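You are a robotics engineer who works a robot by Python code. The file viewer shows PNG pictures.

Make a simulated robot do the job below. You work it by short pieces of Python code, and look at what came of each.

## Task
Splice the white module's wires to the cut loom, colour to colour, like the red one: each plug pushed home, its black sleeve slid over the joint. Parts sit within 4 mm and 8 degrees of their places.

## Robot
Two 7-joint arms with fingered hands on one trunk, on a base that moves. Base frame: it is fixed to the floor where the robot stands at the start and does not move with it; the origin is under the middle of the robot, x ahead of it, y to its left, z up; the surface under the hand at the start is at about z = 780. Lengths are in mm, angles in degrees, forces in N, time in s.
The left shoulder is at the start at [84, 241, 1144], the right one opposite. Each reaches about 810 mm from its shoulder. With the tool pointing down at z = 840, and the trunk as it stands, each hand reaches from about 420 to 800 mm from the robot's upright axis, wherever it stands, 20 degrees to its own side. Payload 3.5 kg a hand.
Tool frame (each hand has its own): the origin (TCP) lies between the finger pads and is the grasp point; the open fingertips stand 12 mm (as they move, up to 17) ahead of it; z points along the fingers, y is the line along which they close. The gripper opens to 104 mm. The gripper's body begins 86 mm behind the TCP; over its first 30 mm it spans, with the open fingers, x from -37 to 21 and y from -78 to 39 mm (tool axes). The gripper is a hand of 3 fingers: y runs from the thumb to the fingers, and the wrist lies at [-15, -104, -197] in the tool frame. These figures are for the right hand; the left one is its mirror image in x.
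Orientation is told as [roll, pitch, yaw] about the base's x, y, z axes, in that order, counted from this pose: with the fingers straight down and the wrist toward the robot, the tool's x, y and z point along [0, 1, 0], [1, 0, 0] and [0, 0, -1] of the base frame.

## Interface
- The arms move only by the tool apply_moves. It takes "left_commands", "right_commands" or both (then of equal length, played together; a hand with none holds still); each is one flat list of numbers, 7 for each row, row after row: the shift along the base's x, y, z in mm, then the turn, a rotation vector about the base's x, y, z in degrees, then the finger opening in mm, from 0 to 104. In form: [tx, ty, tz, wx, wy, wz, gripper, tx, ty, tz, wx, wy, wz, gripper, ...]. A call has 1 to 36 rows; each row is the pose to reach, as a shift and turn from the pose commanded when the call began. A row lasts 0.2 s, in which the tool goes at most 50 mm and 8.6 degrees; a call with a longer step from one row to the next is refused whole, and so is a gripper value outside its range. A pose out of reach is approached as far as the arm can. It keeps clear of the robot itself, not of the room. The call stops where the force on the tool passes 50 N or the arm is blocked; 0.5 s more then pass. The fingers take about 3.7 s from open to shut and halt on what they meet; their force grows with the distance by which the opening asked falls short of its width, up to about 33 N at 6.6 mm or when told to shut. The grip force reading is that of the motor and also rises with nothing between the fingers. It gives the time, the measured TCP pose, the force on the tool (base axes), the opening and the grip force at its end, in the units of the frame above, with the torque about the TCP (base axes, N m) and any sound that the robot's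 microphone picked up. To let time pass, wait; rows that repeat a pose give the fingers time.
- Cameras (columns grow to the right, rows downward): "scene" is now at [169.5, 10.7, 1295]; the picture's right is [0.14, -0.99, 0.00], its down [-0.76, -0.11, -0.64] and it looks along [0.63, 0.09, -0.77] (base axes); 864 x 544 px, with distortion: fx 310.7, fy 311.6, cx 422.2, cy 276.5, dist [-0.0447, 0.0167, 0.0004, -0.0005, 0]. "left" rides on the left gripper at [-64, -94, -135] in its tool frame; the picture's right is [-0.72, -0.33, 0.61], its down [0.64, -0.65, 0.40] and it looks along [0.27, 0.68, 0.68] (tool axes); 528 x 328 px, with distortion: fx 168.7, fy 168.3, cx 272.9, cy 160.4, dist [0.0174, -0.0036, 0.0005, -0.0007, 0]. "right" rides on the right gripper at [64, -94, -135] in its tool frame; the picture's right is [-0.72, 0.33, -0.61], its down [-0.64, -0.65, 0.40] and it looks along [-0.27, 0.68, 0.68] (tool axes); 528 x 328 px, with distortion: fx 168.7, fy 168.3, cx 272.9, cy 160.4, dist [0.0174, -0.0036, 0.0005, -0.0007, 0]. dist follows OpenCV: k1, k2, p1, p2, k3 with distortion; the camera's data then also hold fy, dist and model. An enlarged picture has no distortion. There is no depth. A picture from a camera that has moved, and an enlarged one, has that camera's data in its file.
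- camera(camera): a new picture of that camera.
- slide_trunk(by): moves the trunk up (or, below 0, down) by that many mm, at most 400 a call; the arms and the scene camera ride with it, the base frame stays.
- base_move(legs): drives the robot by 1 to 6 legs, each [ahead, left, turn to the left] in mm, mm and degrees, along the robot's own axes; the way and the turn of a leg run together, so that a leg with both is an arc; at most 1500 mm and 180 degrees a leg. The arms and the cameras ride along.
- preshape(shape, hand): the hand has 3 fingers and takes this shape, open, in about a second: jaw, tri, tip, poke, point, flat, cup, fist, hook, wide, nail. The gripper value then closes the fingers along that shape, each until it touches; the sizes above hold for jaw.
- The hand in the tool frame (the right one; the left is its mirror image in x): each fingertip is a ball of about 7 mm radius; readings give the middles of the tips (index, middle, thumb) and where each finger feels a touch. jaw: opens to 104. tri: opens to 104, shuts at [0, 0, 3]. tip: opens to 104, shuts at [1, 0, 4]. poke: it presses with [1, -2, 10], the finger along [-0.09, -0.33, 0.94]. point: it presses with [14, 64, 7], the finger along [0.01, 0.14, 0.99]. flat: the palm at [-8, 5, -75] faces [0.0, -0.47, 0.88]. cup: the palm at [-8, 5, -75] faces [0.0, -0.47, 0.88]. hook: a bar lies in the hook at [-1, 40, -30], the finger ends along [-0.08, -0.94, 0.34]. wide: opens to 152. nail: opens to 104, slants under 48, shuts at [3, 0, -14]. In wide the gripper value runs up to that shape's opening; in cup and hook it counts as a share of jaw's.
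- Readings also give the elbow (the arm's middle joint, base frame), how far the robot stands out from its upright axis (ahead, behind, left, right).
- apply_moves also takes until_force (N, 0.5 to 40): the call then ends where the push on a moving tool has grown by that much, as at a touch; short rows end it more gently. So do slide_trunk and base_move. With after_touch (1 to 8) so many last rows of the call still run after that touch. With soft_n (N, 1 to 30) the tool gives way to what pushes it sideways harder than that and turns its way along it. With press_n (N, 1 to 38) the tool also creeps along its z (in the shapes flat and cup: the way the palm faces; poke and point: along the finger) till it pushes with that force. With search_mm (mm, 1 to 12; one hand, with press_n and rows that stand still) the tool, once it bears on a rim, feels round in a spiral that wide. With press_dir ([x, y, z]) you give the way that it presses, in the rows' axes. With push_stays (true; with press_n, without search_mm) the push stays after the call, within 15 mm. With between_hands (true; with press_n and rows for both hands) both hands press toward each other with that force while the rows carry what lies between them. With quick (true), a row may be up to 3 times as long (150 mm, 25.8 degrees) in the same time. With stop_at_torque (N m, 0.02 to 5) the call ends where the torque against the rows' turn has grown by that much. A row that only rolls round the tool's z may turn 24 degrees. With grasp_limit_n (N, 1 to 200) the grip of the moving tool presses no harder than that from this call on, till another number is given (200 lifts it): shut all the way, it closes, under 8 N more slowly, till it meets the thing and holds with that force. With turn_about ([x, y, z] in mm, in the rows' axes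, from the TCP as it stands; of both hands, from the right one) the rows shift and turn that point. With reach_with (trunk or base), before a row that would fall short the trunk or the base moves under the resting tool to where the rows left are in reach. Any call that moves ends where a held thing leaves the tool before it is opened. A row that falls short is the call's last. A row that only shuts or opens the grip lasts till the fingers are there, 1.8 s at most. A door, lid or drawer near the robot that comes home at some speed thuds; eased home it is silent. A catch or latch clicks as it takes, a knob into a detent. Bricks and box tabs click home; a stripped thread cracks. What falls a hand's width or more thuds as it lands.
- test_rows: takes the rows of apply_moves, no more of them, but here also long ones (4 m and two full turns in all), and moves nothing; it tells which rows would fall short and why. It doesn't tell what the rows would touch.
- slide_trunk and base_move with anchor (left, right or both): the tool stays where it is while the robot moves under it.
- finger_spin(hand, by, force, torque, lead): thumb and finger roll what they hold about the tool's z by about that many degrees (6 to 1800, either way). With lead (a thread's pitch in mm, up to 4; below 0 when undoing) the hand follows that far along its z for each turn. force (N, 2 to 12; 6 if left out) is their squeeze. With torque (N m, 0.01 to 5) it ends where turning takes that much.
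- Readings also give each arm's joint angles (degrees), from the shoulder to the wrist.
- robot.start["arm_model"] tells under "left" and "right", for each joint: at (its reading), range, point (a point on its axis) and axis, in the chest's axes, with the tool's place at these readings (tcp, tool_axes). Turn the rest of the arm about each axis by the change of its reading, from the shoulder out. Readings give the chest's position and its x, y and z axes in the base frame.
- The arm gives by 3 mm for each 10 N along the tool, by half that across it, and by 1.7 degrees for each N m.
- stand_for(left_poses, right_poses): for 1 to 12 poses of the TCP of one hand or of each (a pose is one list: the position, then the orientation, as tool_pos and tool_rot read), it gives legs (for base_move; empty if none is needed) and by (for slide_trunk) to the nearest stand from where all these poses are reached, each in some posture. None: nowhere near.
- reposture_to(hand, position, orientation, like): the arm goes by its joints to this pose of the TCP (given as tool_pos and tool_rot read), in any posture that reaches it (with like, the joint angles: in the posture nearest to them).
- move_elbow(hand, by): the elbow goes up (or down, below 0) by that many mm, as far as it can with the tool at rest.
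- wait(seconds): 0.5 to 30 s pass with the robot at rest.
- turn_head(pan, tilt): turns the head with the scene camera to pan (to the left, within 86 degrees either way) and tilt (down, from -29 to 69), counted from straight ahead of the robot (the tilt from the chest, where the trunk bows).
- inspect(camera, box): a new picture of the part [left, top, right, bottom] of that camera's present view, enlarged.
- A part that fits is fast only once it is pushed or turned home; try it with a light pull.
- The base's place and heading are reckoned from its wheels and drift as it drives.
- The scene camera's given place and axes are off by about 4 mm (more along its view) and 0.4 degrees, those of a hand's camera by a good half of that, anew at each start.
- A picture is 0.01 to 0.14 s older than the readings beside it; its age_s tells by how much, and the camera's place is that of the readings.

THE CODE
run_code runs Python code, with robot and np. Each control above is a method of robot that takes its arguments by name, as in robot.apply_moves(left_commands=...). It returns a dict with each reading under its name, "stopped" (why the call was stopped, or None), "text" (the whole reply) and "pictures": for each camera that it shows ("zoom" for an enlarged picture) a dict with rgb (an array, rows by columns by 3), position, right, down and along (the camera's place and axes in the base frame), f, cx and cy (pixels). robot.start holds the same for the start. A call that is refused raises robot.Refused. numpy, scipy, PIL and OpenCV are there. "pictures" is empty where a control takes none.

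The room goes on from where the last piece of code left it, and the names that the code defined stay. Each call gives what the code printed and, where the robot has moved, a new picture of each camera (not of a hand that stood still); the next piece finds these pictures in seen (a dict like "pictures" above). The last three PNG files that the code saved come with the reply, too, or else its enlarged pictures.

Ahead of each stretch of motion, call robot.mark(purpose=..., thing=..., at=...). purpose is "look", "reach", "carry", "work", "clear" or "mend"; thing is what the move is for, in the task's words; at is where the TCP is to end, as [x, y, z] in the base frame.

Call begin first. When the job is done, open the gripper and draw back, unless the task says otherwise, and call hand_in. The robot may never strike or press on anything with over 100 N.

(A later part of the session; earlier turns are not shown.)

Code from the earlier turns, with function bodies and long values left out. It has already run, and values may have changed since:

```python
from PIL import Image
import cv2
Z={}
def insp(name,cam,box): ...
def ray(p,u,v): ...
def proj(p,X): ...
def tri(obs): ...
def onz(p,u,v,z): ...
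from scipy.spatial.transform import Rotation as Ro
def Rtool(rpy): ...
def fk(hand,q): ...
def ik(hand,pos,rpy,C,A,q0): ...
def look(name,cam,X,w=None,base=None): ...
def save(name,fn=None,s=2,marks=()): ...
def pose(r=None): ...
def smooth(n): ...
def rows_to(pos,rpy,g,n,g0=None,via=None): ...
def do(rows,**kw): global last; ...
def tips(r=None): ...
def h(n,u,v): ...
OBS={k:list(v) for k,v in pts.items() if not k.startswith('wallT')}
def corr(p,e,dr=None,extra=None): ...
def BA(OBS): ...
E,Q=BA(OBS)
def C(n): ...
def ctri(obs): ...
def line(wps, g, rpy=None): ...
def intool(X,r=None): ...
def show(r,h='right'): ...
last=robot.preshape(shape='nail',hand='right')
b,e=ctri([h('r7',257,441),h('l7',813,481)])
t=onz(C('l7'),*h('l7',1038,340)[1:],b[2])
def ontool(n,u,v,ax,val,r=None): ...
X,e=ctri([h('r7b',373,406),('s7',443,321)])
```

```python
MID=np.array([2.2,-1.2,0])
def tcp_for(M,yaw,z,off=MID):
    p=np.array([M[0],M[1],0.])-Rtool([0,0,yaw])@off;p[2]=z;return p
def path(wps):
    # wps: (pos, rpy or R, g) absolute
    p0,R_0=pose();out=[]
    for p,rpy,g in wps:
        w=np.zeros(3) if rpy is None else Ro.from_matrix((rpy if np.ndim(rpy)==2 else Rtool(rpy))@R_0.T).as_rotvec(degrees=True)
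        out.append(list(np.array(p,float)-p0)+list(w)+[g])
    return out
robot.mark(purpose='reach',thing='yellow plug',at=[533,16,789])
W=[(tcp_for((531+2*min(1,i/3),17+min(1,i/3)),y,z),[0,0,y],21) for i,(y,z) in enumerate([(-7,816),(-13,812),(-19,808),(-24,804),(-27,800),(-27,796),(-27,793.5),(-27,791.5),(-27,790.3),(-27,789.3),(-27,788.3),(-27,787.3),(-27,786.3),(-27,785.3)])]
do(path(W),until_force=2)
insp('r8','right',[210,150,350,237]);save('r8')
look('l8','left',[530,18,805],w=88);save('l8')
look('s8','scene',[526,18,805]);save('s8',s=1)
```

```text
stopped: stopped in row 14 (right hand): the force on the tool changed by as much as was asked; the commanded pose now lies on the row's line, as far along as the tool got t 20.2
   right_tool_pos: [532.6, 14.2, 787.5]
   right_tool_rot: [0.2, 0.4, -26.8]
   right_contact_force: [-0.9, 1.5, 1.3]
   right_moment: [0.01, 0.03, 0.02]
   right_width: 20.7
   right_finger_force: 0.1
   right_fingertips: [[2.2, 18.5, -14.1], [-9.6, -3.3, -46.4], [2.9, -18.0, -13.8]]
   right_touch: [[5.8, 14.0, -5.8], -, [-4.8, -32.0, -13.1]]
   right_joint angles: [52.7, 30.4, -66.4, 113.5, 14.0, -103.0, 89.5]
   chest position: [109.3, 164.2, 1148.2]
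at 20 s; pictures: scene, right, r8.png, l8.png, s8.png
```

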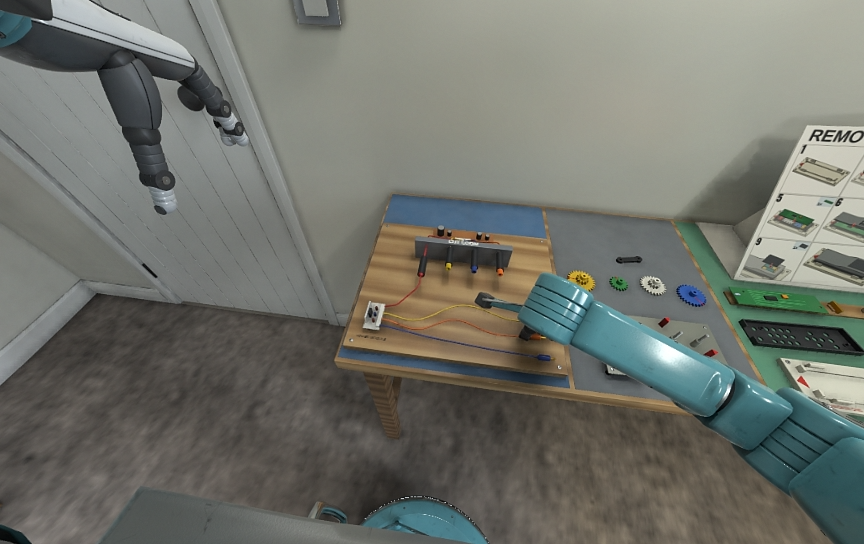

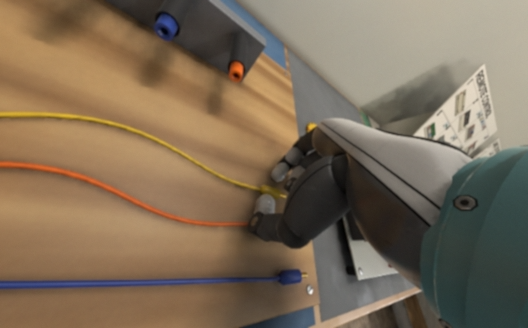

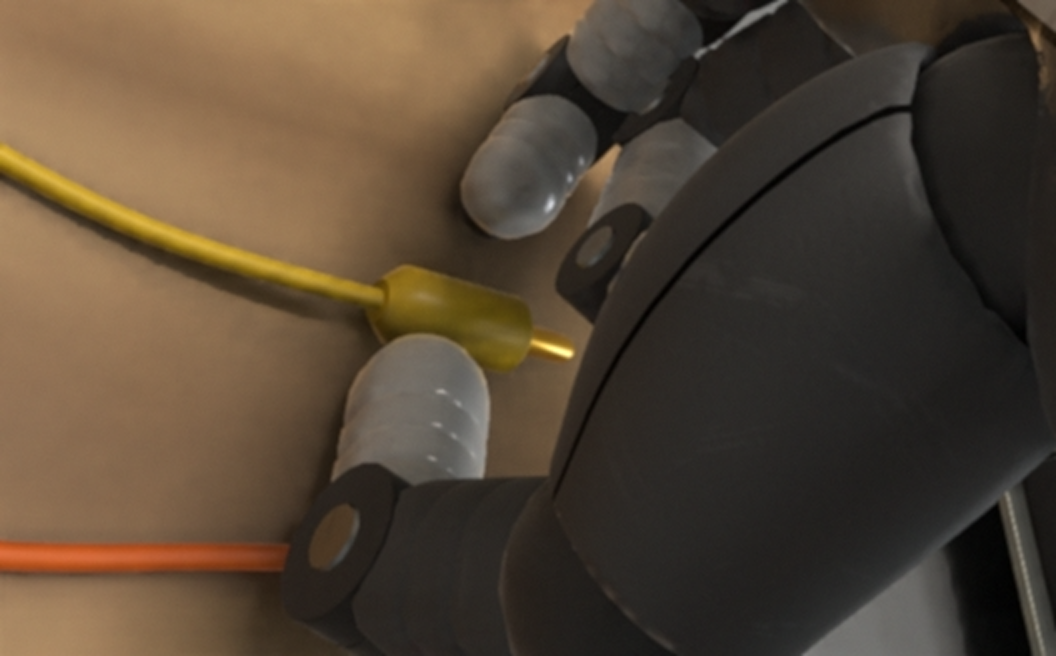

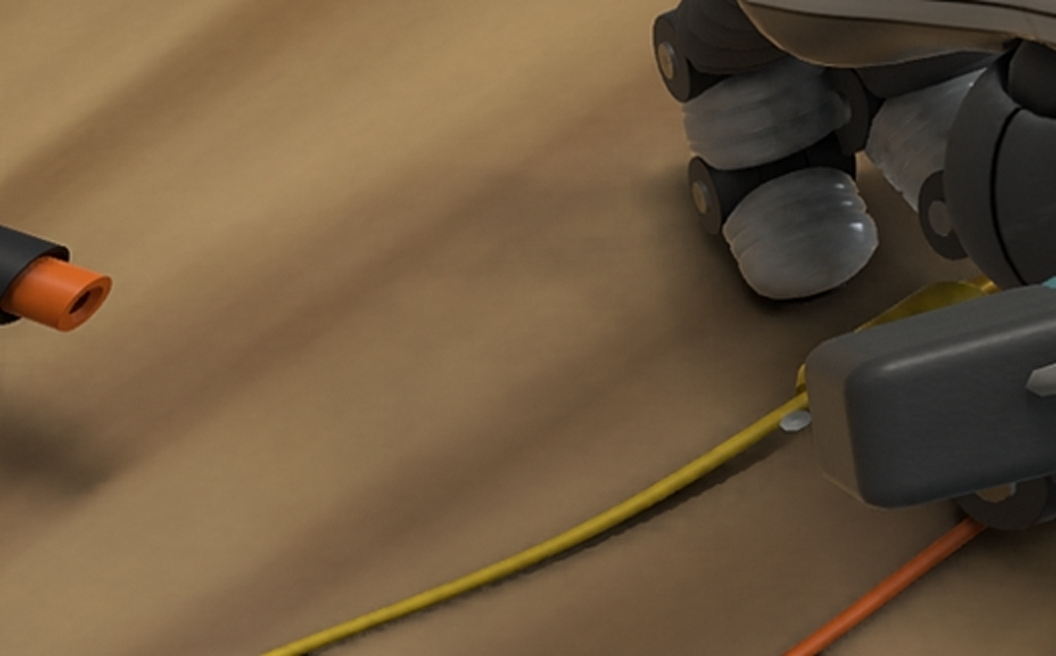

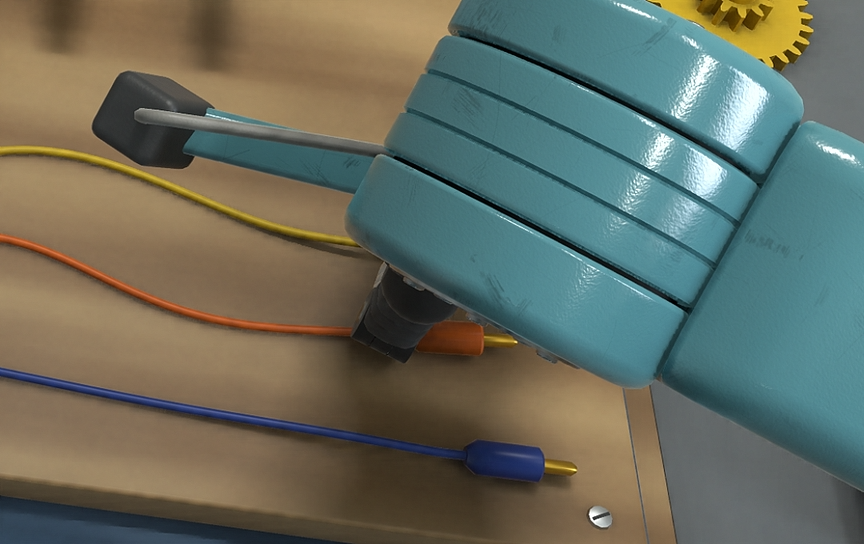

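```python
robot.mark(purpose='reach',thing='yellow plug',at=[557,17,789])
W=[(tcp_for(M,y,789.0),[0,0,y],21) for M,y in [((535,19),-27),((538,19.5),-27),((542,20),-26),((546,20),-24),((550,20),-20),((553,20),-14),((555,20),-7),((556,20),0)]]
do(path(W))
insp('r9','right',[210,150,350,237]);save('r9')
look('l9','left',[550,18,805],w=88);save('l9')
look('s9','scene',[526,18,805]);save('s9',s=1)
```

```text
stopped: None t 22.2
   right_tool_pos: [558.4, 18.3, 789.3]
   right_tool_rot: [0.0, -0.4, -0.3]
   right_contact_force: [0.4, 0.6, -0.4]
   right_moment: [0.0, 0.02, -0.02]
   right_width: 21.1
   right_finger_force: 0.0
   right_fingertips: [[1.4, 18.3, -13.7], [-9.6, -3.3, -46.4], [3.1, -18.5, -14.7]]
   right_joint angles: [55.7, 37.8, -67.2, 112.6, 21.6, -80.8, 67.3]
   chest position: [109.3, 163.9, 1148.2]
at 22 s; pictures: scene, right, r9.png, l9.png, s9.png
```

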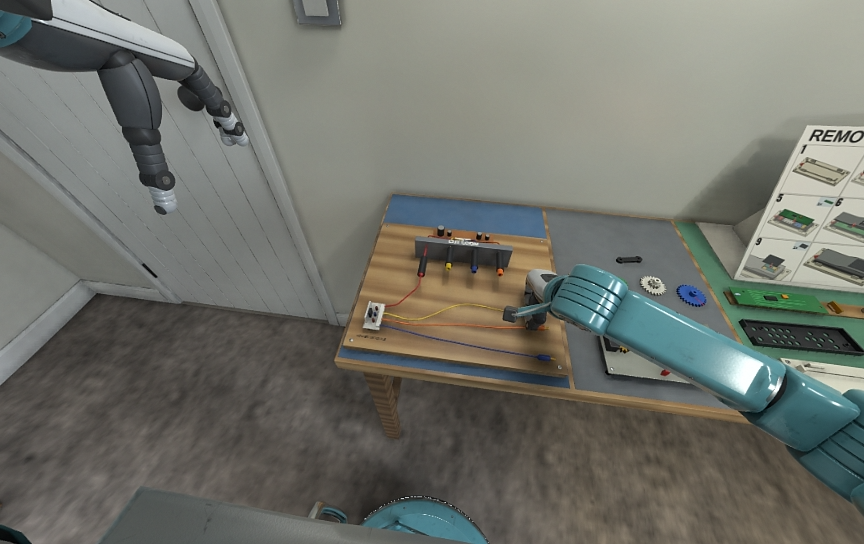

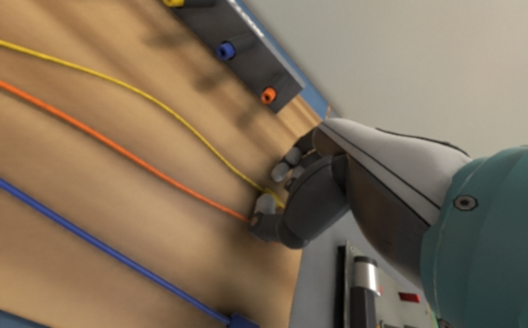

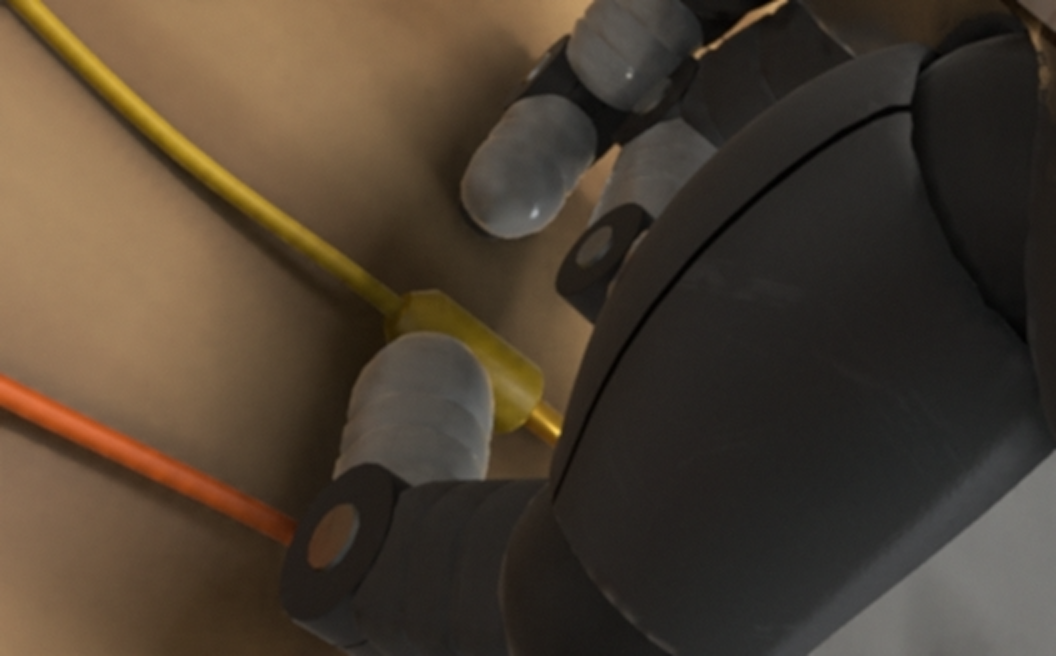

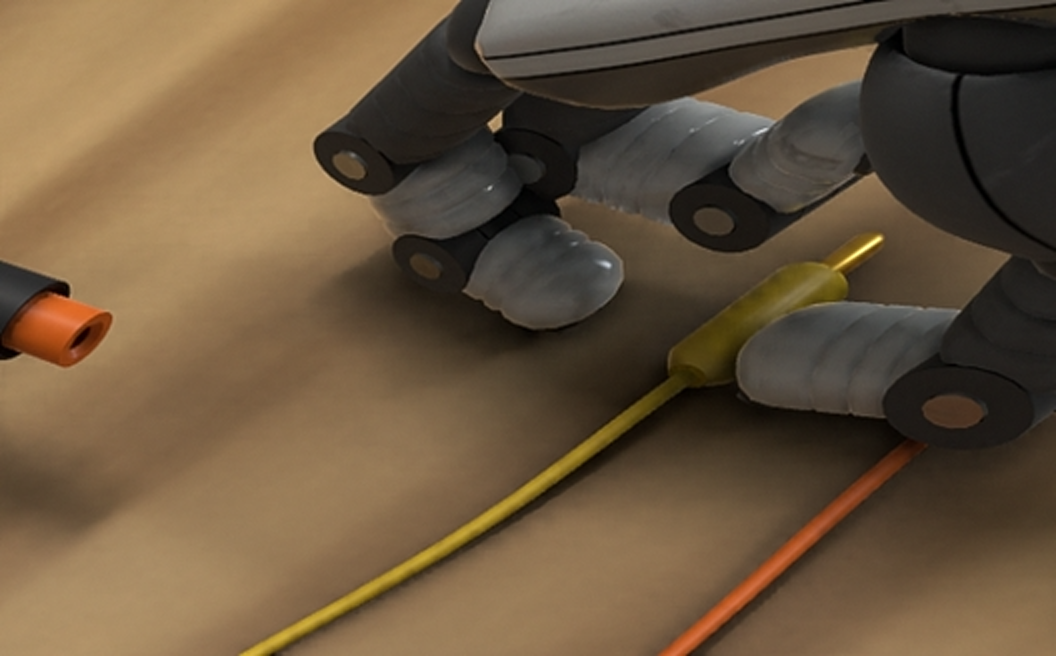

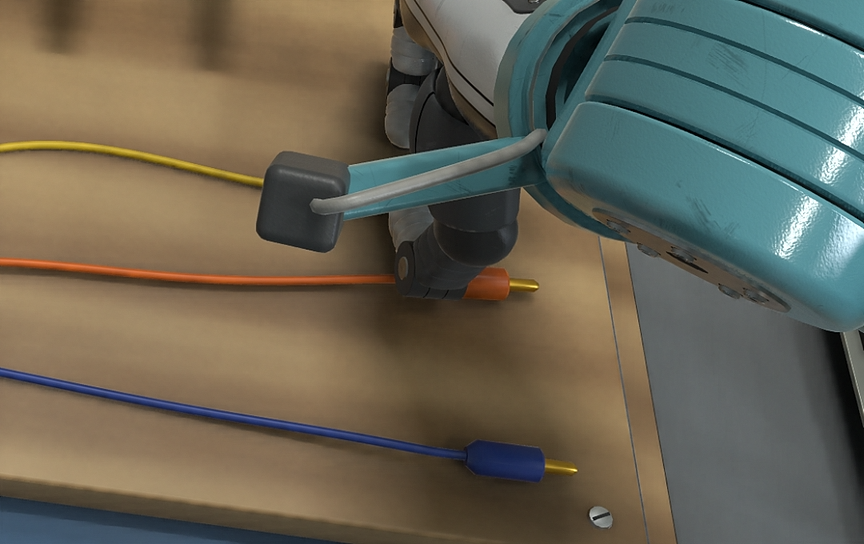

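```python
b,e=ctri([h('r9',398,308),h('l9',683,379)]);print(b,e,intool(b))
t=onz(C('l9'),*h('l9',883,237)[1:],b[2]);print(t,intool(t),np.degrees(np.arctan2((t-b)[0],-(t-b)[1])))
f=onz(C('r9'),*h('r9',556,432)[1:],b[2]);print(f,intool(f),np.degrees(np.arctan2((f-b)[0],-(f-b)[1])))
print('orange tip',onz(C('s9'),538,286,799.5),intool(onz(C('s9'),538,286,799.5)),onz(C('s9'),470,283,799.5),onz(C('s9'),393,280,799.5),'blue',onz(C('s9'),577,470,799.5))
```

```text
[551.78  26.72 799.41] [0.13, 0.13] [  8.38  -6.59 -10.15]
[552.14  -5.51 799.41] [-23.84  -6.06 -10.15] 0.6398957040847562
[551.94  -1.07 799.41] [-19.41  -6.29 -10.15] 0.3291849595913125
orange tip [524.33 -17.27 799.5 ] [-35.75 -33.81 -10.44] [522.48   3.5  799.5 ] [520.24  27.08 799.5 ] blue [463.82 -21.01 799.5 ]
at 22 s; pictures: none, as the robot has not moved
```

```python
robot.mark(purpose='reach',thing='yellow plug',at=[557,15,788])
do([[-1,-2,-0.7,0,0,-2.5,21],[-2,-3.5,-1.5,0,0,-4,21],[-2,-3.5,-1.5,0,0,-4,21]]+[[-2,-3.5,-1.5,0,0,-4,0]]*3,press_n=3,grasp_limit_n=5)
insp('r10','right',[220,160,330,228]);save('r10')
look('l10','left',[555,18,805],w=88);save('l10')
look('s10','scene',[526,18,805]);save('s10',s=1)
```

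```text
stopped: None t 24.9
   right_tool_pos: [556.4, 15.3, 787.2]
   right_tool_rot: [0.1, -0.3, -4.1]
   right_contact_force: [-0.3, 0.2, 4.0]
   right_mean force: [-0.23, 1.2, 2.78]
   right_moment: [0.01, 0.05, -0.04]
   right_width: 4.3
   right_finger_force: 4.7
   right_fingertips: [[4.3, 6.5, -14.0], [-8.8, -3.9, -55.3], [3.0, -13.0, -14.7]]
   right_touch: [[4.0, 4.4, -10.5], -, [2.3, -12.9, -13.7]]
   right_joint angles: [54.8, 37.1, -66.7, 112.6, 19.9, -83.3, 70.3]
   chest position: [109.1, 164.1, 1148.2]
at 25 s; pictures: scene, right, r10.png, l10.png, s10.png
```

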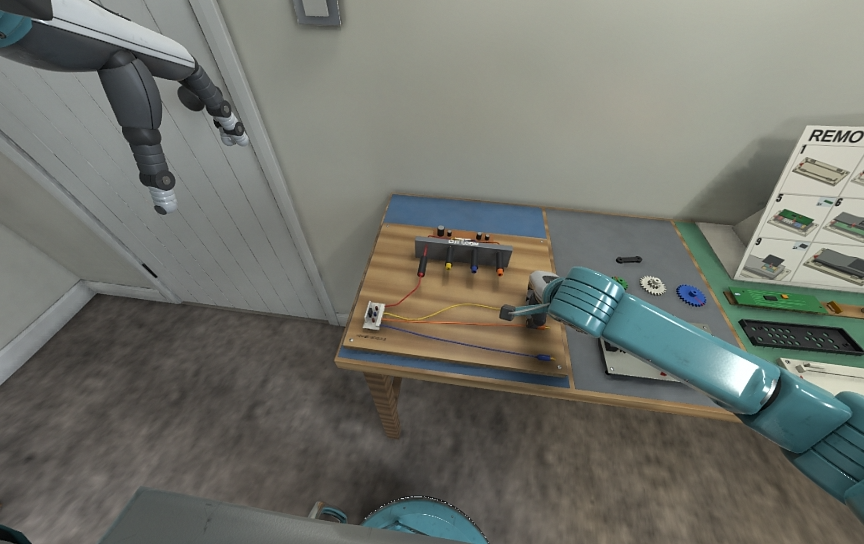

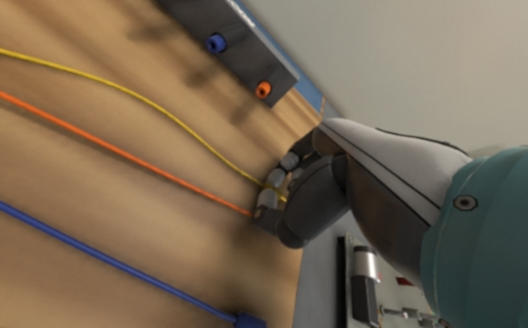

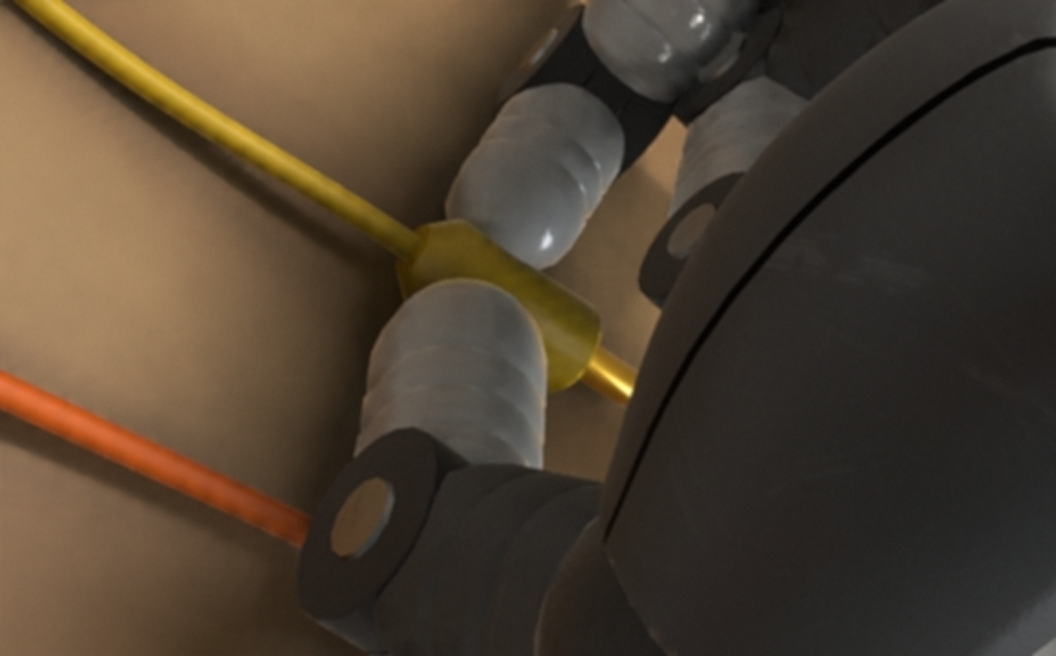

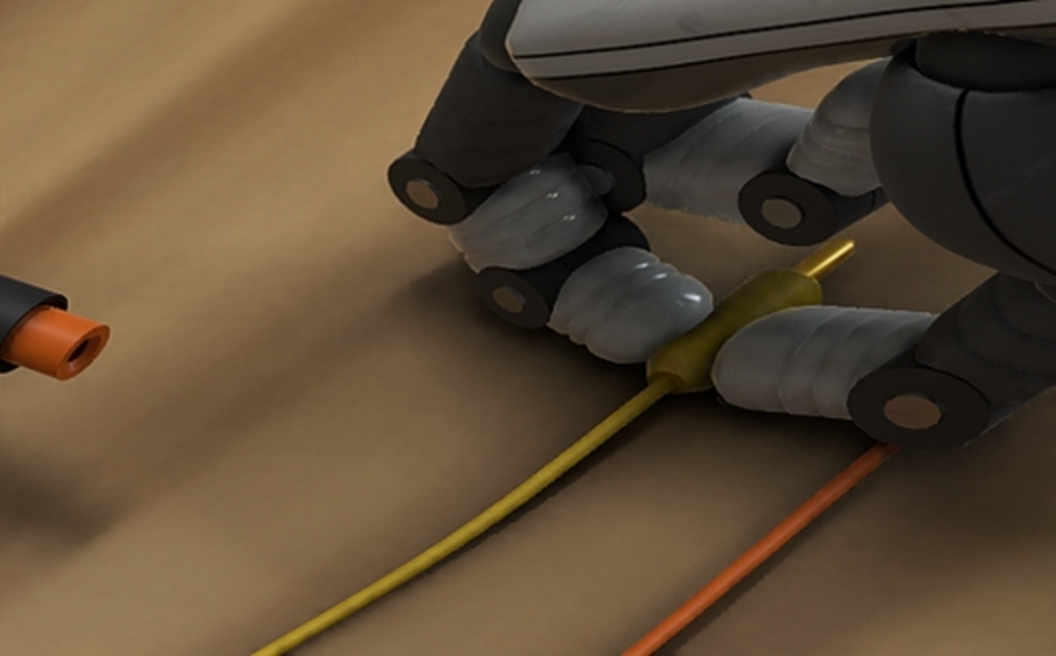

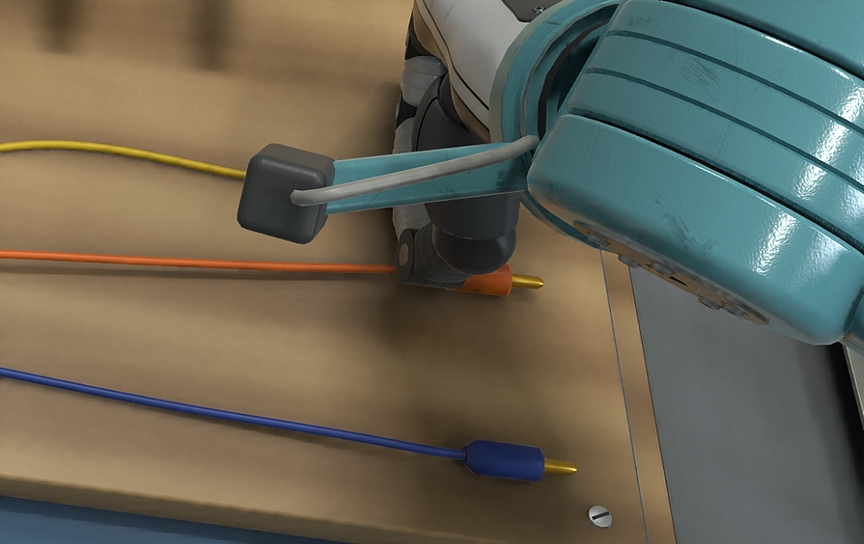

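```python
robot.mark(purpose='carry',thing='yellow plug',at=[575,179,830])
do([[0,0.5,5,0,0,0,0],[0,2,13,0,0,0,0],[0,5,21,0,0,0,0]])
p,R=pose()
insp('r11','right',[220,160,330,228]);save('r11')
look('l11','left',p+[0,0,12],w=88);save('l11')
look('s11','scene',[526,18,805]);save('s11',s=1)
```

```text
stopped: None t 25.9
   right_tool_pos: [556.0, 19.2, 805.5]
   right_tool_rot: [0.1, -0.3, -4.0]
   right_contact_force: [-0.1, -0.7, 0.0]
   right_moment: [0.01, 0.04, 0.02]
   right_width: 3.6
   right_finger_force: 3.0
   right_fingertips: [[3.5, 7.7, -13.6], [-9.1, -2.3, -54.4], [3.0, -13.0, -14.7]]
   right_touch: [[1.9, 2.0, -9.4], -, [2.6, -6.4, -10.2]]
   right_joint angles: [56.3, 36.7, -65.5, 114.6, 21.7, -86.5, 69.8]
   chest position: [109.3, 164.1, 1148.2]
at 28 s; pictures: scene, right, r11.png, l11.png, s11.png
```

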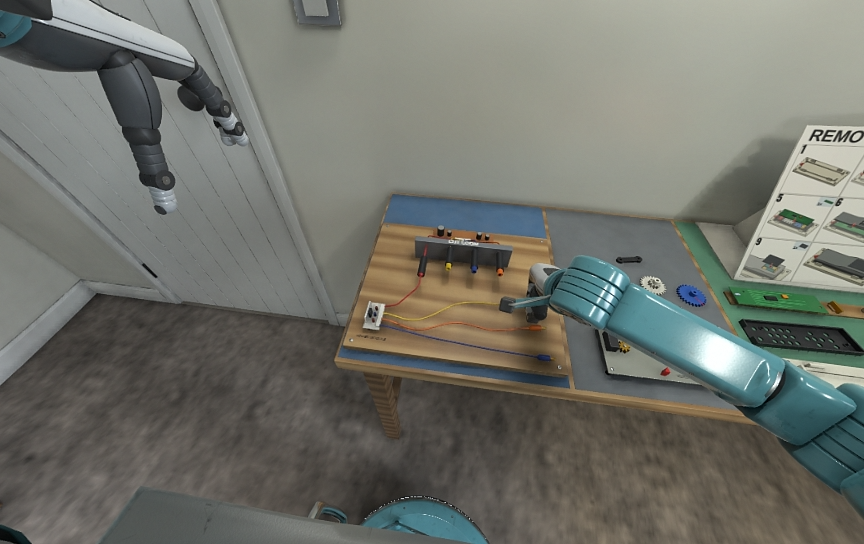

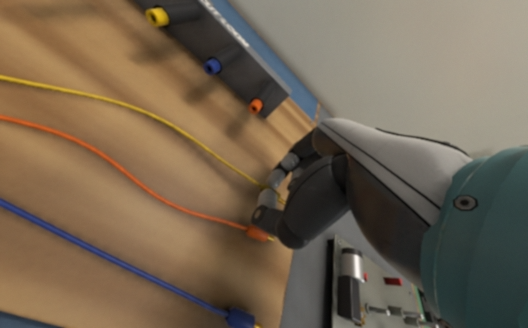

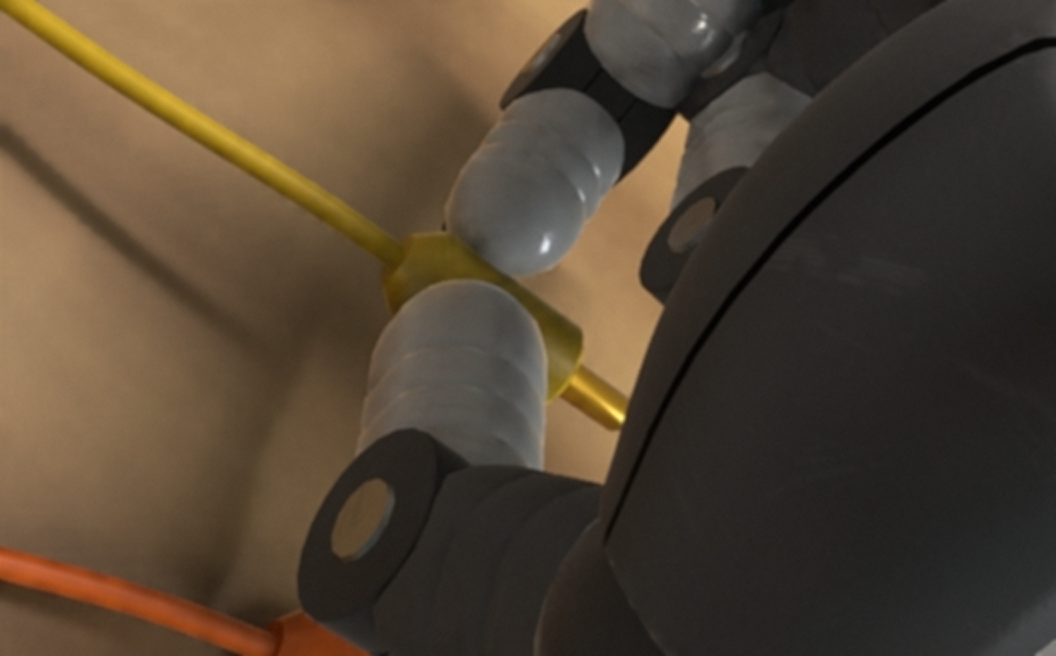

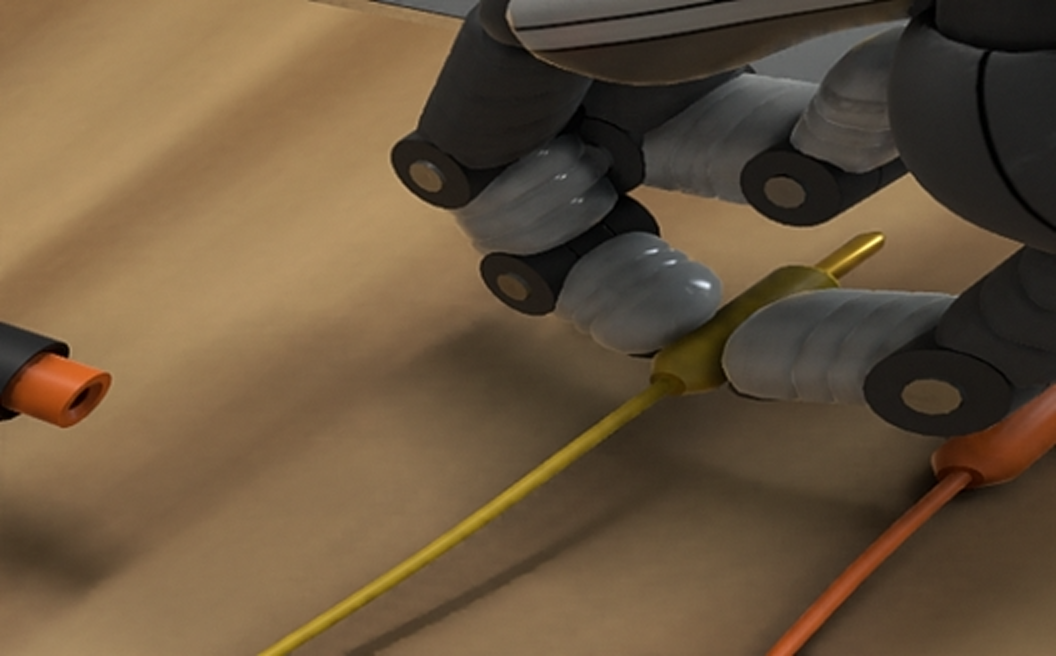

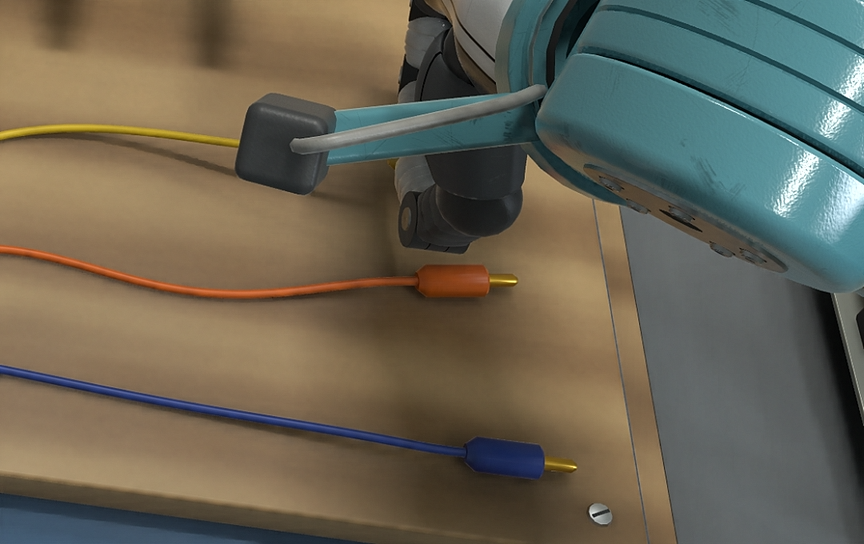

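```python
b,e=ctri([h('r11',399,256),h('l11',665,386)]);print(b,e,intool(b))
t,e=ctri([h('r11',628,422),h('l11',884,236)]);print(t,e,intool(t))
from scipy.interpolate import PchipInterpolator as PC
def spline(keys,ts,g):
    # keys: [x,y,z,roll,pitch,yaw] after the current pose, ts: row numbers
    k0=list(last['right_tool_pos'])+list(last['right_tool_rot'])
    K=np.array([k0,k0]+keys+[keys[-1]],float);T=[-1,0]+list(ts)+[ts[-1]+1]
    f=PC(T,K);n=ts[-1];gs=g if np.ndim(g) else [g]*n
    return path([(f(i)[:3],f(i)[3:],gs[i-1]) for i in range(1,n+1)])
rows=spline([[550,45,818,0,0,25],[546,105,828,0,0,68],[552,160,830,0,0,88],[573,181,830,0,0,90]],[6,13,19,25],0)
print(robot.test_rows(right_commands=[float(x) for x in np.ravel(rows)])['text'])
robot.mark(purpose='carry',thing='yellow plug',at=[573,181,830])
do(rows,grasp_limit_n=10)
def views(i,X,rb=(225,160,335,228)):
    insp(f'r{i}','right',rb);save(f'r{i}')
    look(f'l{i}','left',X,w=88);save(f'l{i}')
    look(f's{i}','scene',X,w=72);save(f's{i}',s=1)
views(12,[595,179,840])
```

```text
[556.44  27.4  812.39] [0.63, 0.63] [ 8.22 -0.1  -6.88]
[553.31  -1.97 817.18] [0.39, 0.39] [-21.28  -1.15 -11.72]
every row is in reach
right fingertips at the last pose, as now bent (base frame): [[569.0, 189.0, 844.0], [582.0, 179.0, 885.0], [570.0, 169.0, 846.0]]
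stopped: None t 33.8
   right_tool_pos: [574.6, 181.6, 831.0]
   right_tool_rot: [-0.4, -0.2, 89.8]
   right_contact_force: [0.8, -0.5, 0.2]
   right_moment: [0.02, -0.01, 0.02]
   right_width: 3.1
   right_finger_force: 4.5
   right_fingertips: [[3.5, 7.7, -13.6], [-9.2, -2.2, -54.7], [3.0, -13.0, -14.7]]
   right_touch: [[-0.3, 1.9, -8.0], -, [2.6, -8.4, -9.5]]
   right_joint angles: [75.8, 16.1, -73.0, 74.1, 88.0, -62.6, -41.2]
   chest position: [109.5, 164.1, 1148.0]
at 34 s; pictures: scene, right, r12.png, l12.png, s12.png
```

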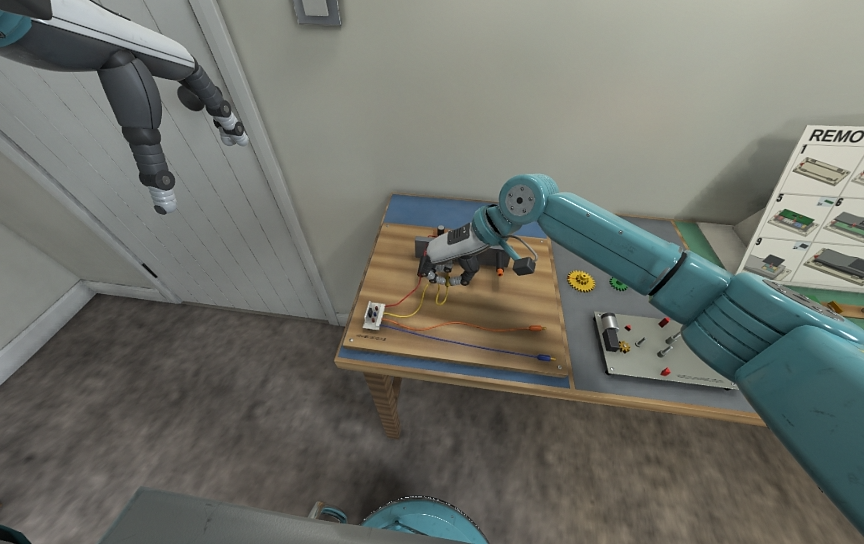

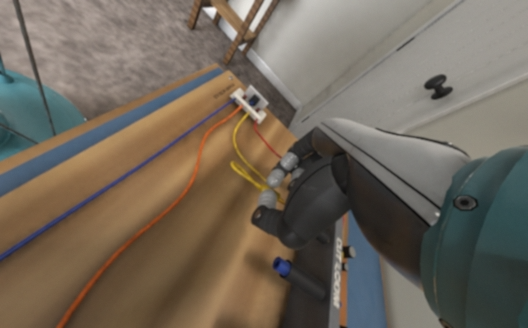

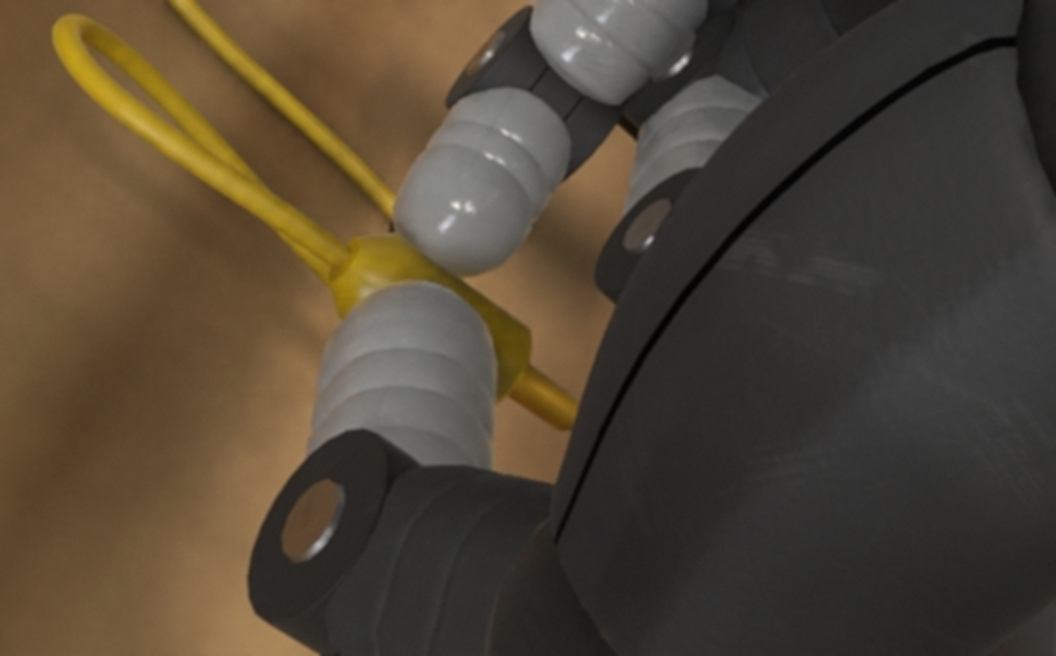

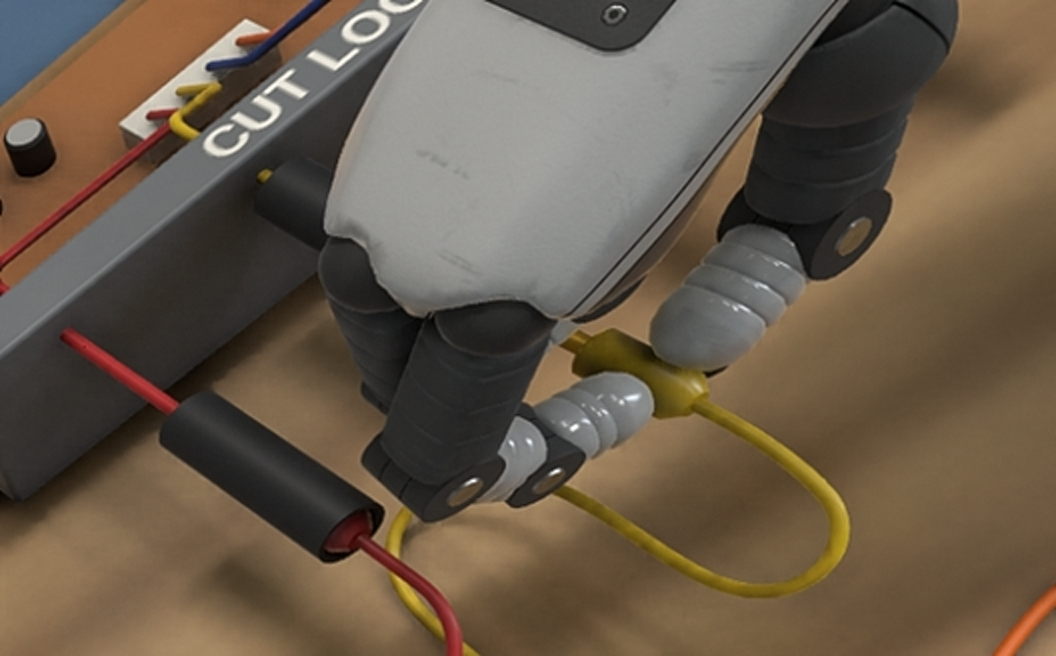

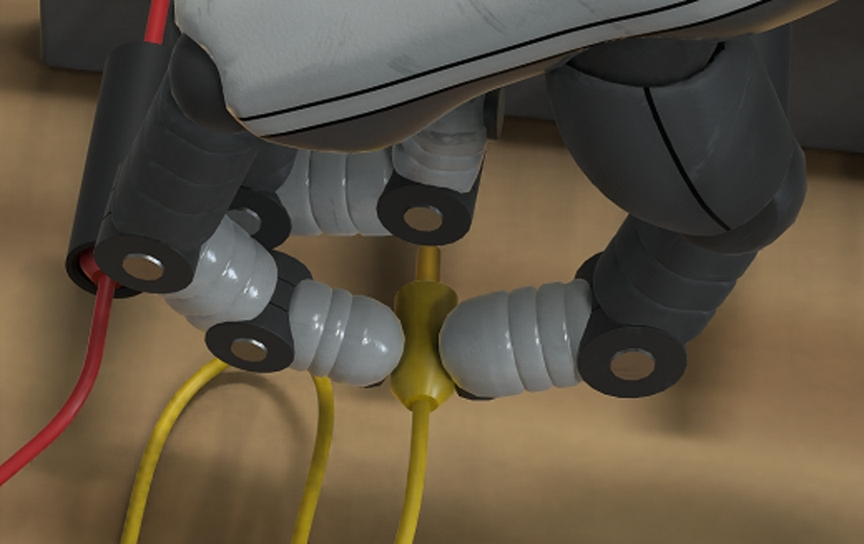

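```python
def axis_fit(obs):
    # obs: (name,u,v) points lying on the projected axis; two per view
    N=[]
    for a,b in obs:
        o,d1=ray(C(a[0]),a[1],a[2]);_,d2=ray(C(b[0]),b[1],b[2]);n=np.cross(d1,d2);N.append(n/np.linalg.norm(n))
    u,s,vt=np.linalg.svd(np.array(N));d=vt[-1];return d*np.sign(d[0]),np.degrees(np.array(N)@d)
def angs(d): return 'yaw %.1f up %.1f'%(np.degrees(np.arctan2(d[1],d[0])),np.degrees(np.arcsin(d[2])))
def overlay(n,circles,s=2,crop=None,fn=None):
    im=cv2.resize(np.ascontiguousarray(Z[n]['rgb']),None,fx=s,fy=s,interpolation=cv2.INTER_CUBIC);c=C(n)
    for X,d,r,col in circles:
        a=np.cross(d,[0,0,1.]);a/=np.linalg.norm(a);bb=np.cross(d,a)
        for th in np.linspace(0,2*np.pi,28,endpoint=False):
            u,v=(proj(c,X+r*(a*np.cos(th)+bb*np.sin(th)))+.5)*s-.5
            cv2.circle(im,(int(round(u*8)),int(round(v*8))),8,col,-1,cv2.LINE_AA,3)
    if crop is not None:
        u,v=((proj(c,crop)+.5)*s).astype(int);im=np.pad(im,((400,400),(400,400),(0,0)))[v+400-250:v+400+250,u+400-250:u+400+250]
    if fn: Image.fromarray(im).save(fn)
    return im
def plugc(b,d): return [(b+d*s,d,r,(255,0,255)) for s,r in [(0,2.3),(3,5.25),(21,5.25),(29.5,1.9),(31,0.8)]]
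def sockc(X): return [(X,np.array([1.,0,0]),r,(0,255,0)) for r in (2.2,5.25)]
def trio(i,circ,X):
    Image.fromarray(np.hstack([overlay(f'r{i}',circ,s=2.5,crop=X),overlay(f'l{i}',circ,s=4,crop=X),overlay(f's{i}',circ,s=2,crop=X)])).save('trio.png')
ob=[('s12',421.5,402),h('l12',699,403),h('r12',342,257)]
b,e=ctri(ob);print(b,e,intool(b),'SL',ctri(ob[:2]),'SR',ctri(ob[::2]),'LR',ctri(ob[1:]))
d,e=axis_fit([(ob[0],('s12',428.5,250)),(ob[1],h('l12',568,339)),(ob[2],h('r12',572,419))]);print(d,e,angs(d))
print('sock SL',ctri([('s2_loom',315,312.5),h('l2_loom',422,469)]),Q['sockY'])
print('red_wall in l12',(proj(C('l12'),Q['red_wall'])+.5)*2-.5,'red_back',(proj(C('l12'),Q['red_back'])+.5)*2-.5,proj(C('s12'),Q['red_back']))
insp('r12b','right',[250,235,350,297]);overlay('r12b',sockc(Q['sockB']),fn='r12b.png')
trio(12,plugc(b,d)+sockc(Q['sockY']),b+d*20)
```

```text
[563.23 177.04 839.74] [0.7, 0.23, 0.91] [11.3  -4.57 -8.84] SL (array([563.1 , 177.36, 840.79]), [0.12, 0.12]) SR (array([563.07, 177.01, 839.77]), [0.8, 0.8]) LR (array([563.07, 176.89, 839.34]), [0.55, 0.55])
[1.   0.06 0.02] [ 0.37 -0.26 -0.16] yaw 3.3 up 1.2
sock SL (array([606.81, 179.25, 839.37]), [0.07, 0.07]) [606.35 179.26 840.04]
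red_wall in l12 [ 66.76 331.99] red_back [365.27 537.37] [108.31 278.95]
at 34 s; pictures: r12b.png, trio.png
```

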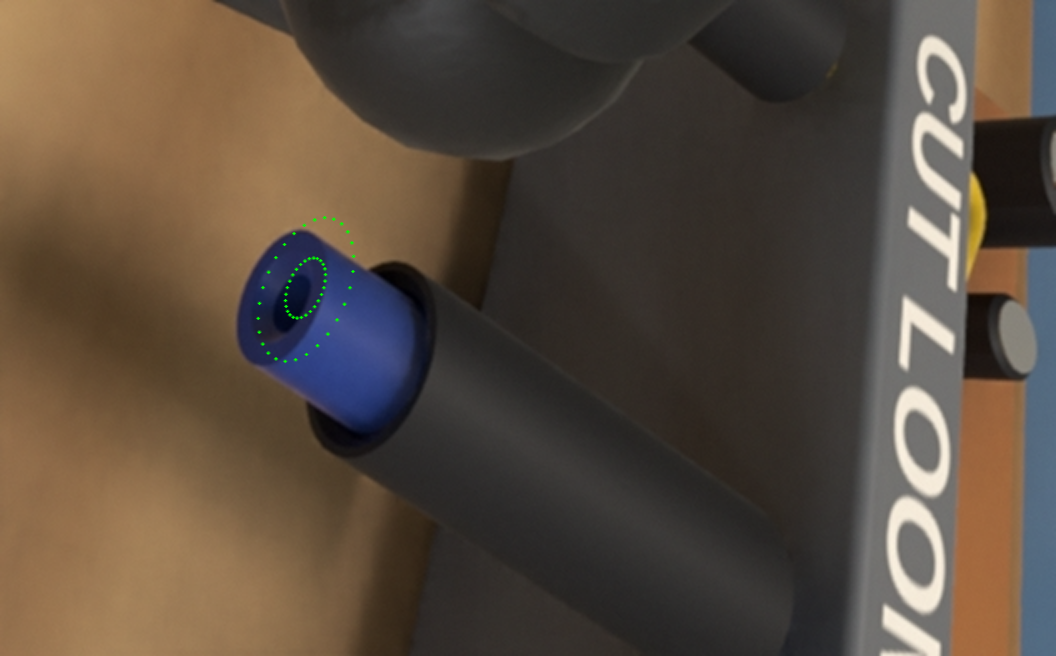

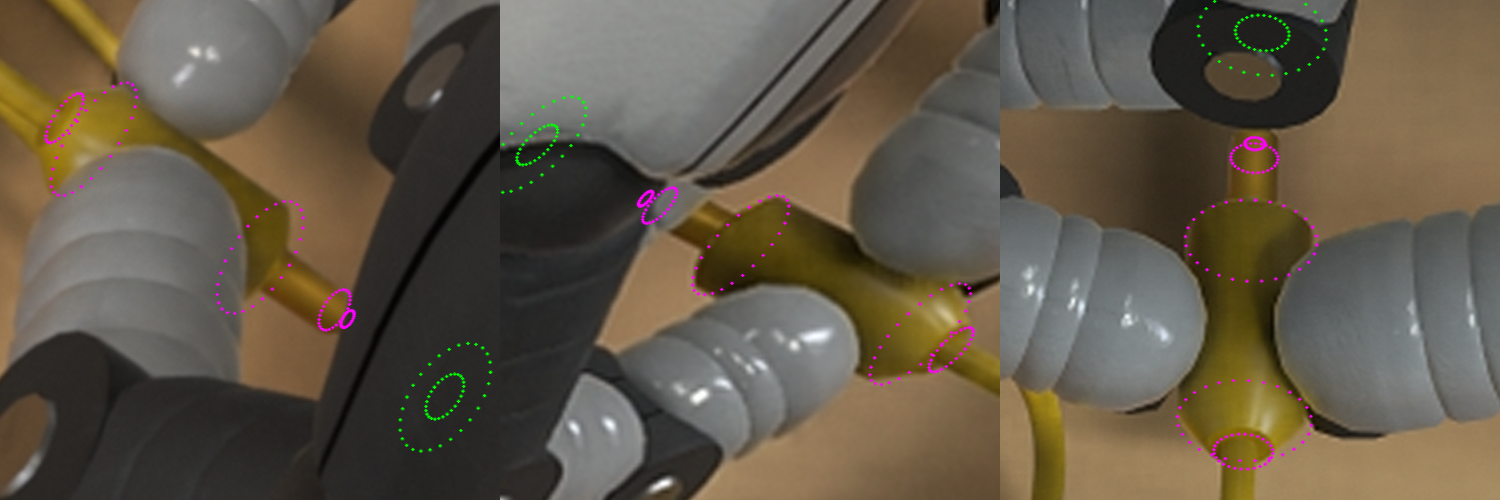

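```python
OBS['sockB'].append(h('r12b',281,298))
OBS['back12']=ob
OBS['back9']=[h('r9',398,308),h('l9',683,379)]
OBS['red_wall'].append(h('l12',67,335));OBS['red_back']+=[h('l12',362,541),('s12',107,281)]
E,Q=BA(OBS)
def sockc(X): return [(X,np.array([1.,0,0]),r,(0,255,0)) for r in (3,5)]
def plugc(b,d): return [(b+d*s,d,r,(255,0,255)) for s,r in [(0,2.3),(3,5),(21,5),(30,2),(32,0.8)]]
allS=sockc(Q['sockY'])+sockc(Q['sockB'])+sockc(Q['sockO'])
Image.fromarray(np.vstack([np.hstack([overlay(n,allS,s=s,crop=Q['sockY']) for n,s in [('r3_sock',4),('l2_loom',6),('s2_loom',6)]]),np.hstack([overlay(n,allS,s=s,crop=Q['sockB']) for n,s in [('r12b',4),('l2_loom',6),('s2_loom',6)]])])).save('socks.png')
b,e=ctri(ob);print(b,e,intool(b),'SL',ctri(ob[:2]))
d,e=axis_fit([(ob[0],('s12',428.5,250)),(ob[1],h('l12',568,339)),(ob[2],h('r12',572,419))]);print(d,e,angs(d),'tip',b+32*d)
trio(12,plugc(b,d)+sockc(Q['sockY']),b+d*20)
```

```text
rms px 0.7211826578749936
{'s': array([-0.64,  3.07, -3.2 , -0.11,  0.16, -0.06]), 'r': array([ 1.77,  1.21,  2.48, -0.12,  0.32, -0.09]), 'l': array([-0.59, -0.09,  0.26, -0.05, -0.05, -0.08])} [-0.78 -1.04  0.07] [1.46 1.99 1.51 0.17 0.15 0.13 1.13 1.01 1.22 0.14 0.14 0.11 1.21 1.08
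 1.38 0.14 0.12 0.12 0.56 0.92 0.07]
screw [451.57 -28.64 795.46] [0.57 0.63 2.08]
sockY [606.52 178.15 839.13] [0.67 0.57 2.01]
sockB [606.23 127.96 839.03] [0.63 0.52 2.  ]
sockO [605.89  77.93 839.29] [0.66 0.54 2.  ]
tipY [528.91  -3.94 800.2 ] [0.59 0.57 2.05]
tipO [500.84  -8.5  800.03] [0.6  0.58 2.08]
tipB [462.85 -21.92 800.52] [0.56 0.61 2.08]
backY [530.63  27.52 800.22] [0.59 0.53 2.05]
backO [500.37  22.9  800.86] [0.6  0.54 2.11]
backB [462.94   9.48 800.56] [0.52 0.54 2.07]
wallBR_front [665.93  52.73 795.86] [1.27 0.69 2.33]
red_wall [666.75 228.33 838.72] [0.98 0.74 2.12]
red_back [581.98 228.56 838.67] [0.71 0.62 2.05]
back12 [563.32 176.23 840.08] [0.57 0.53 1.97]
back9 [551.11  25.97 800.31] [1.12 1.29 2.63]
[563.3  176.18 839.97] [0.07, 0.13, 0.06] [11.22 -5.42 -9.06] SL (array([563.19, 176.21, 840.08]), [0.09, 0.09])
[1.   0.06 0.02] [ 0.37 -0.26 -0.17] yaw 3.3 up 1.2 tip [595.24 178.04 840.65]
at 34 s; pictures: socks.png, trio.png
```

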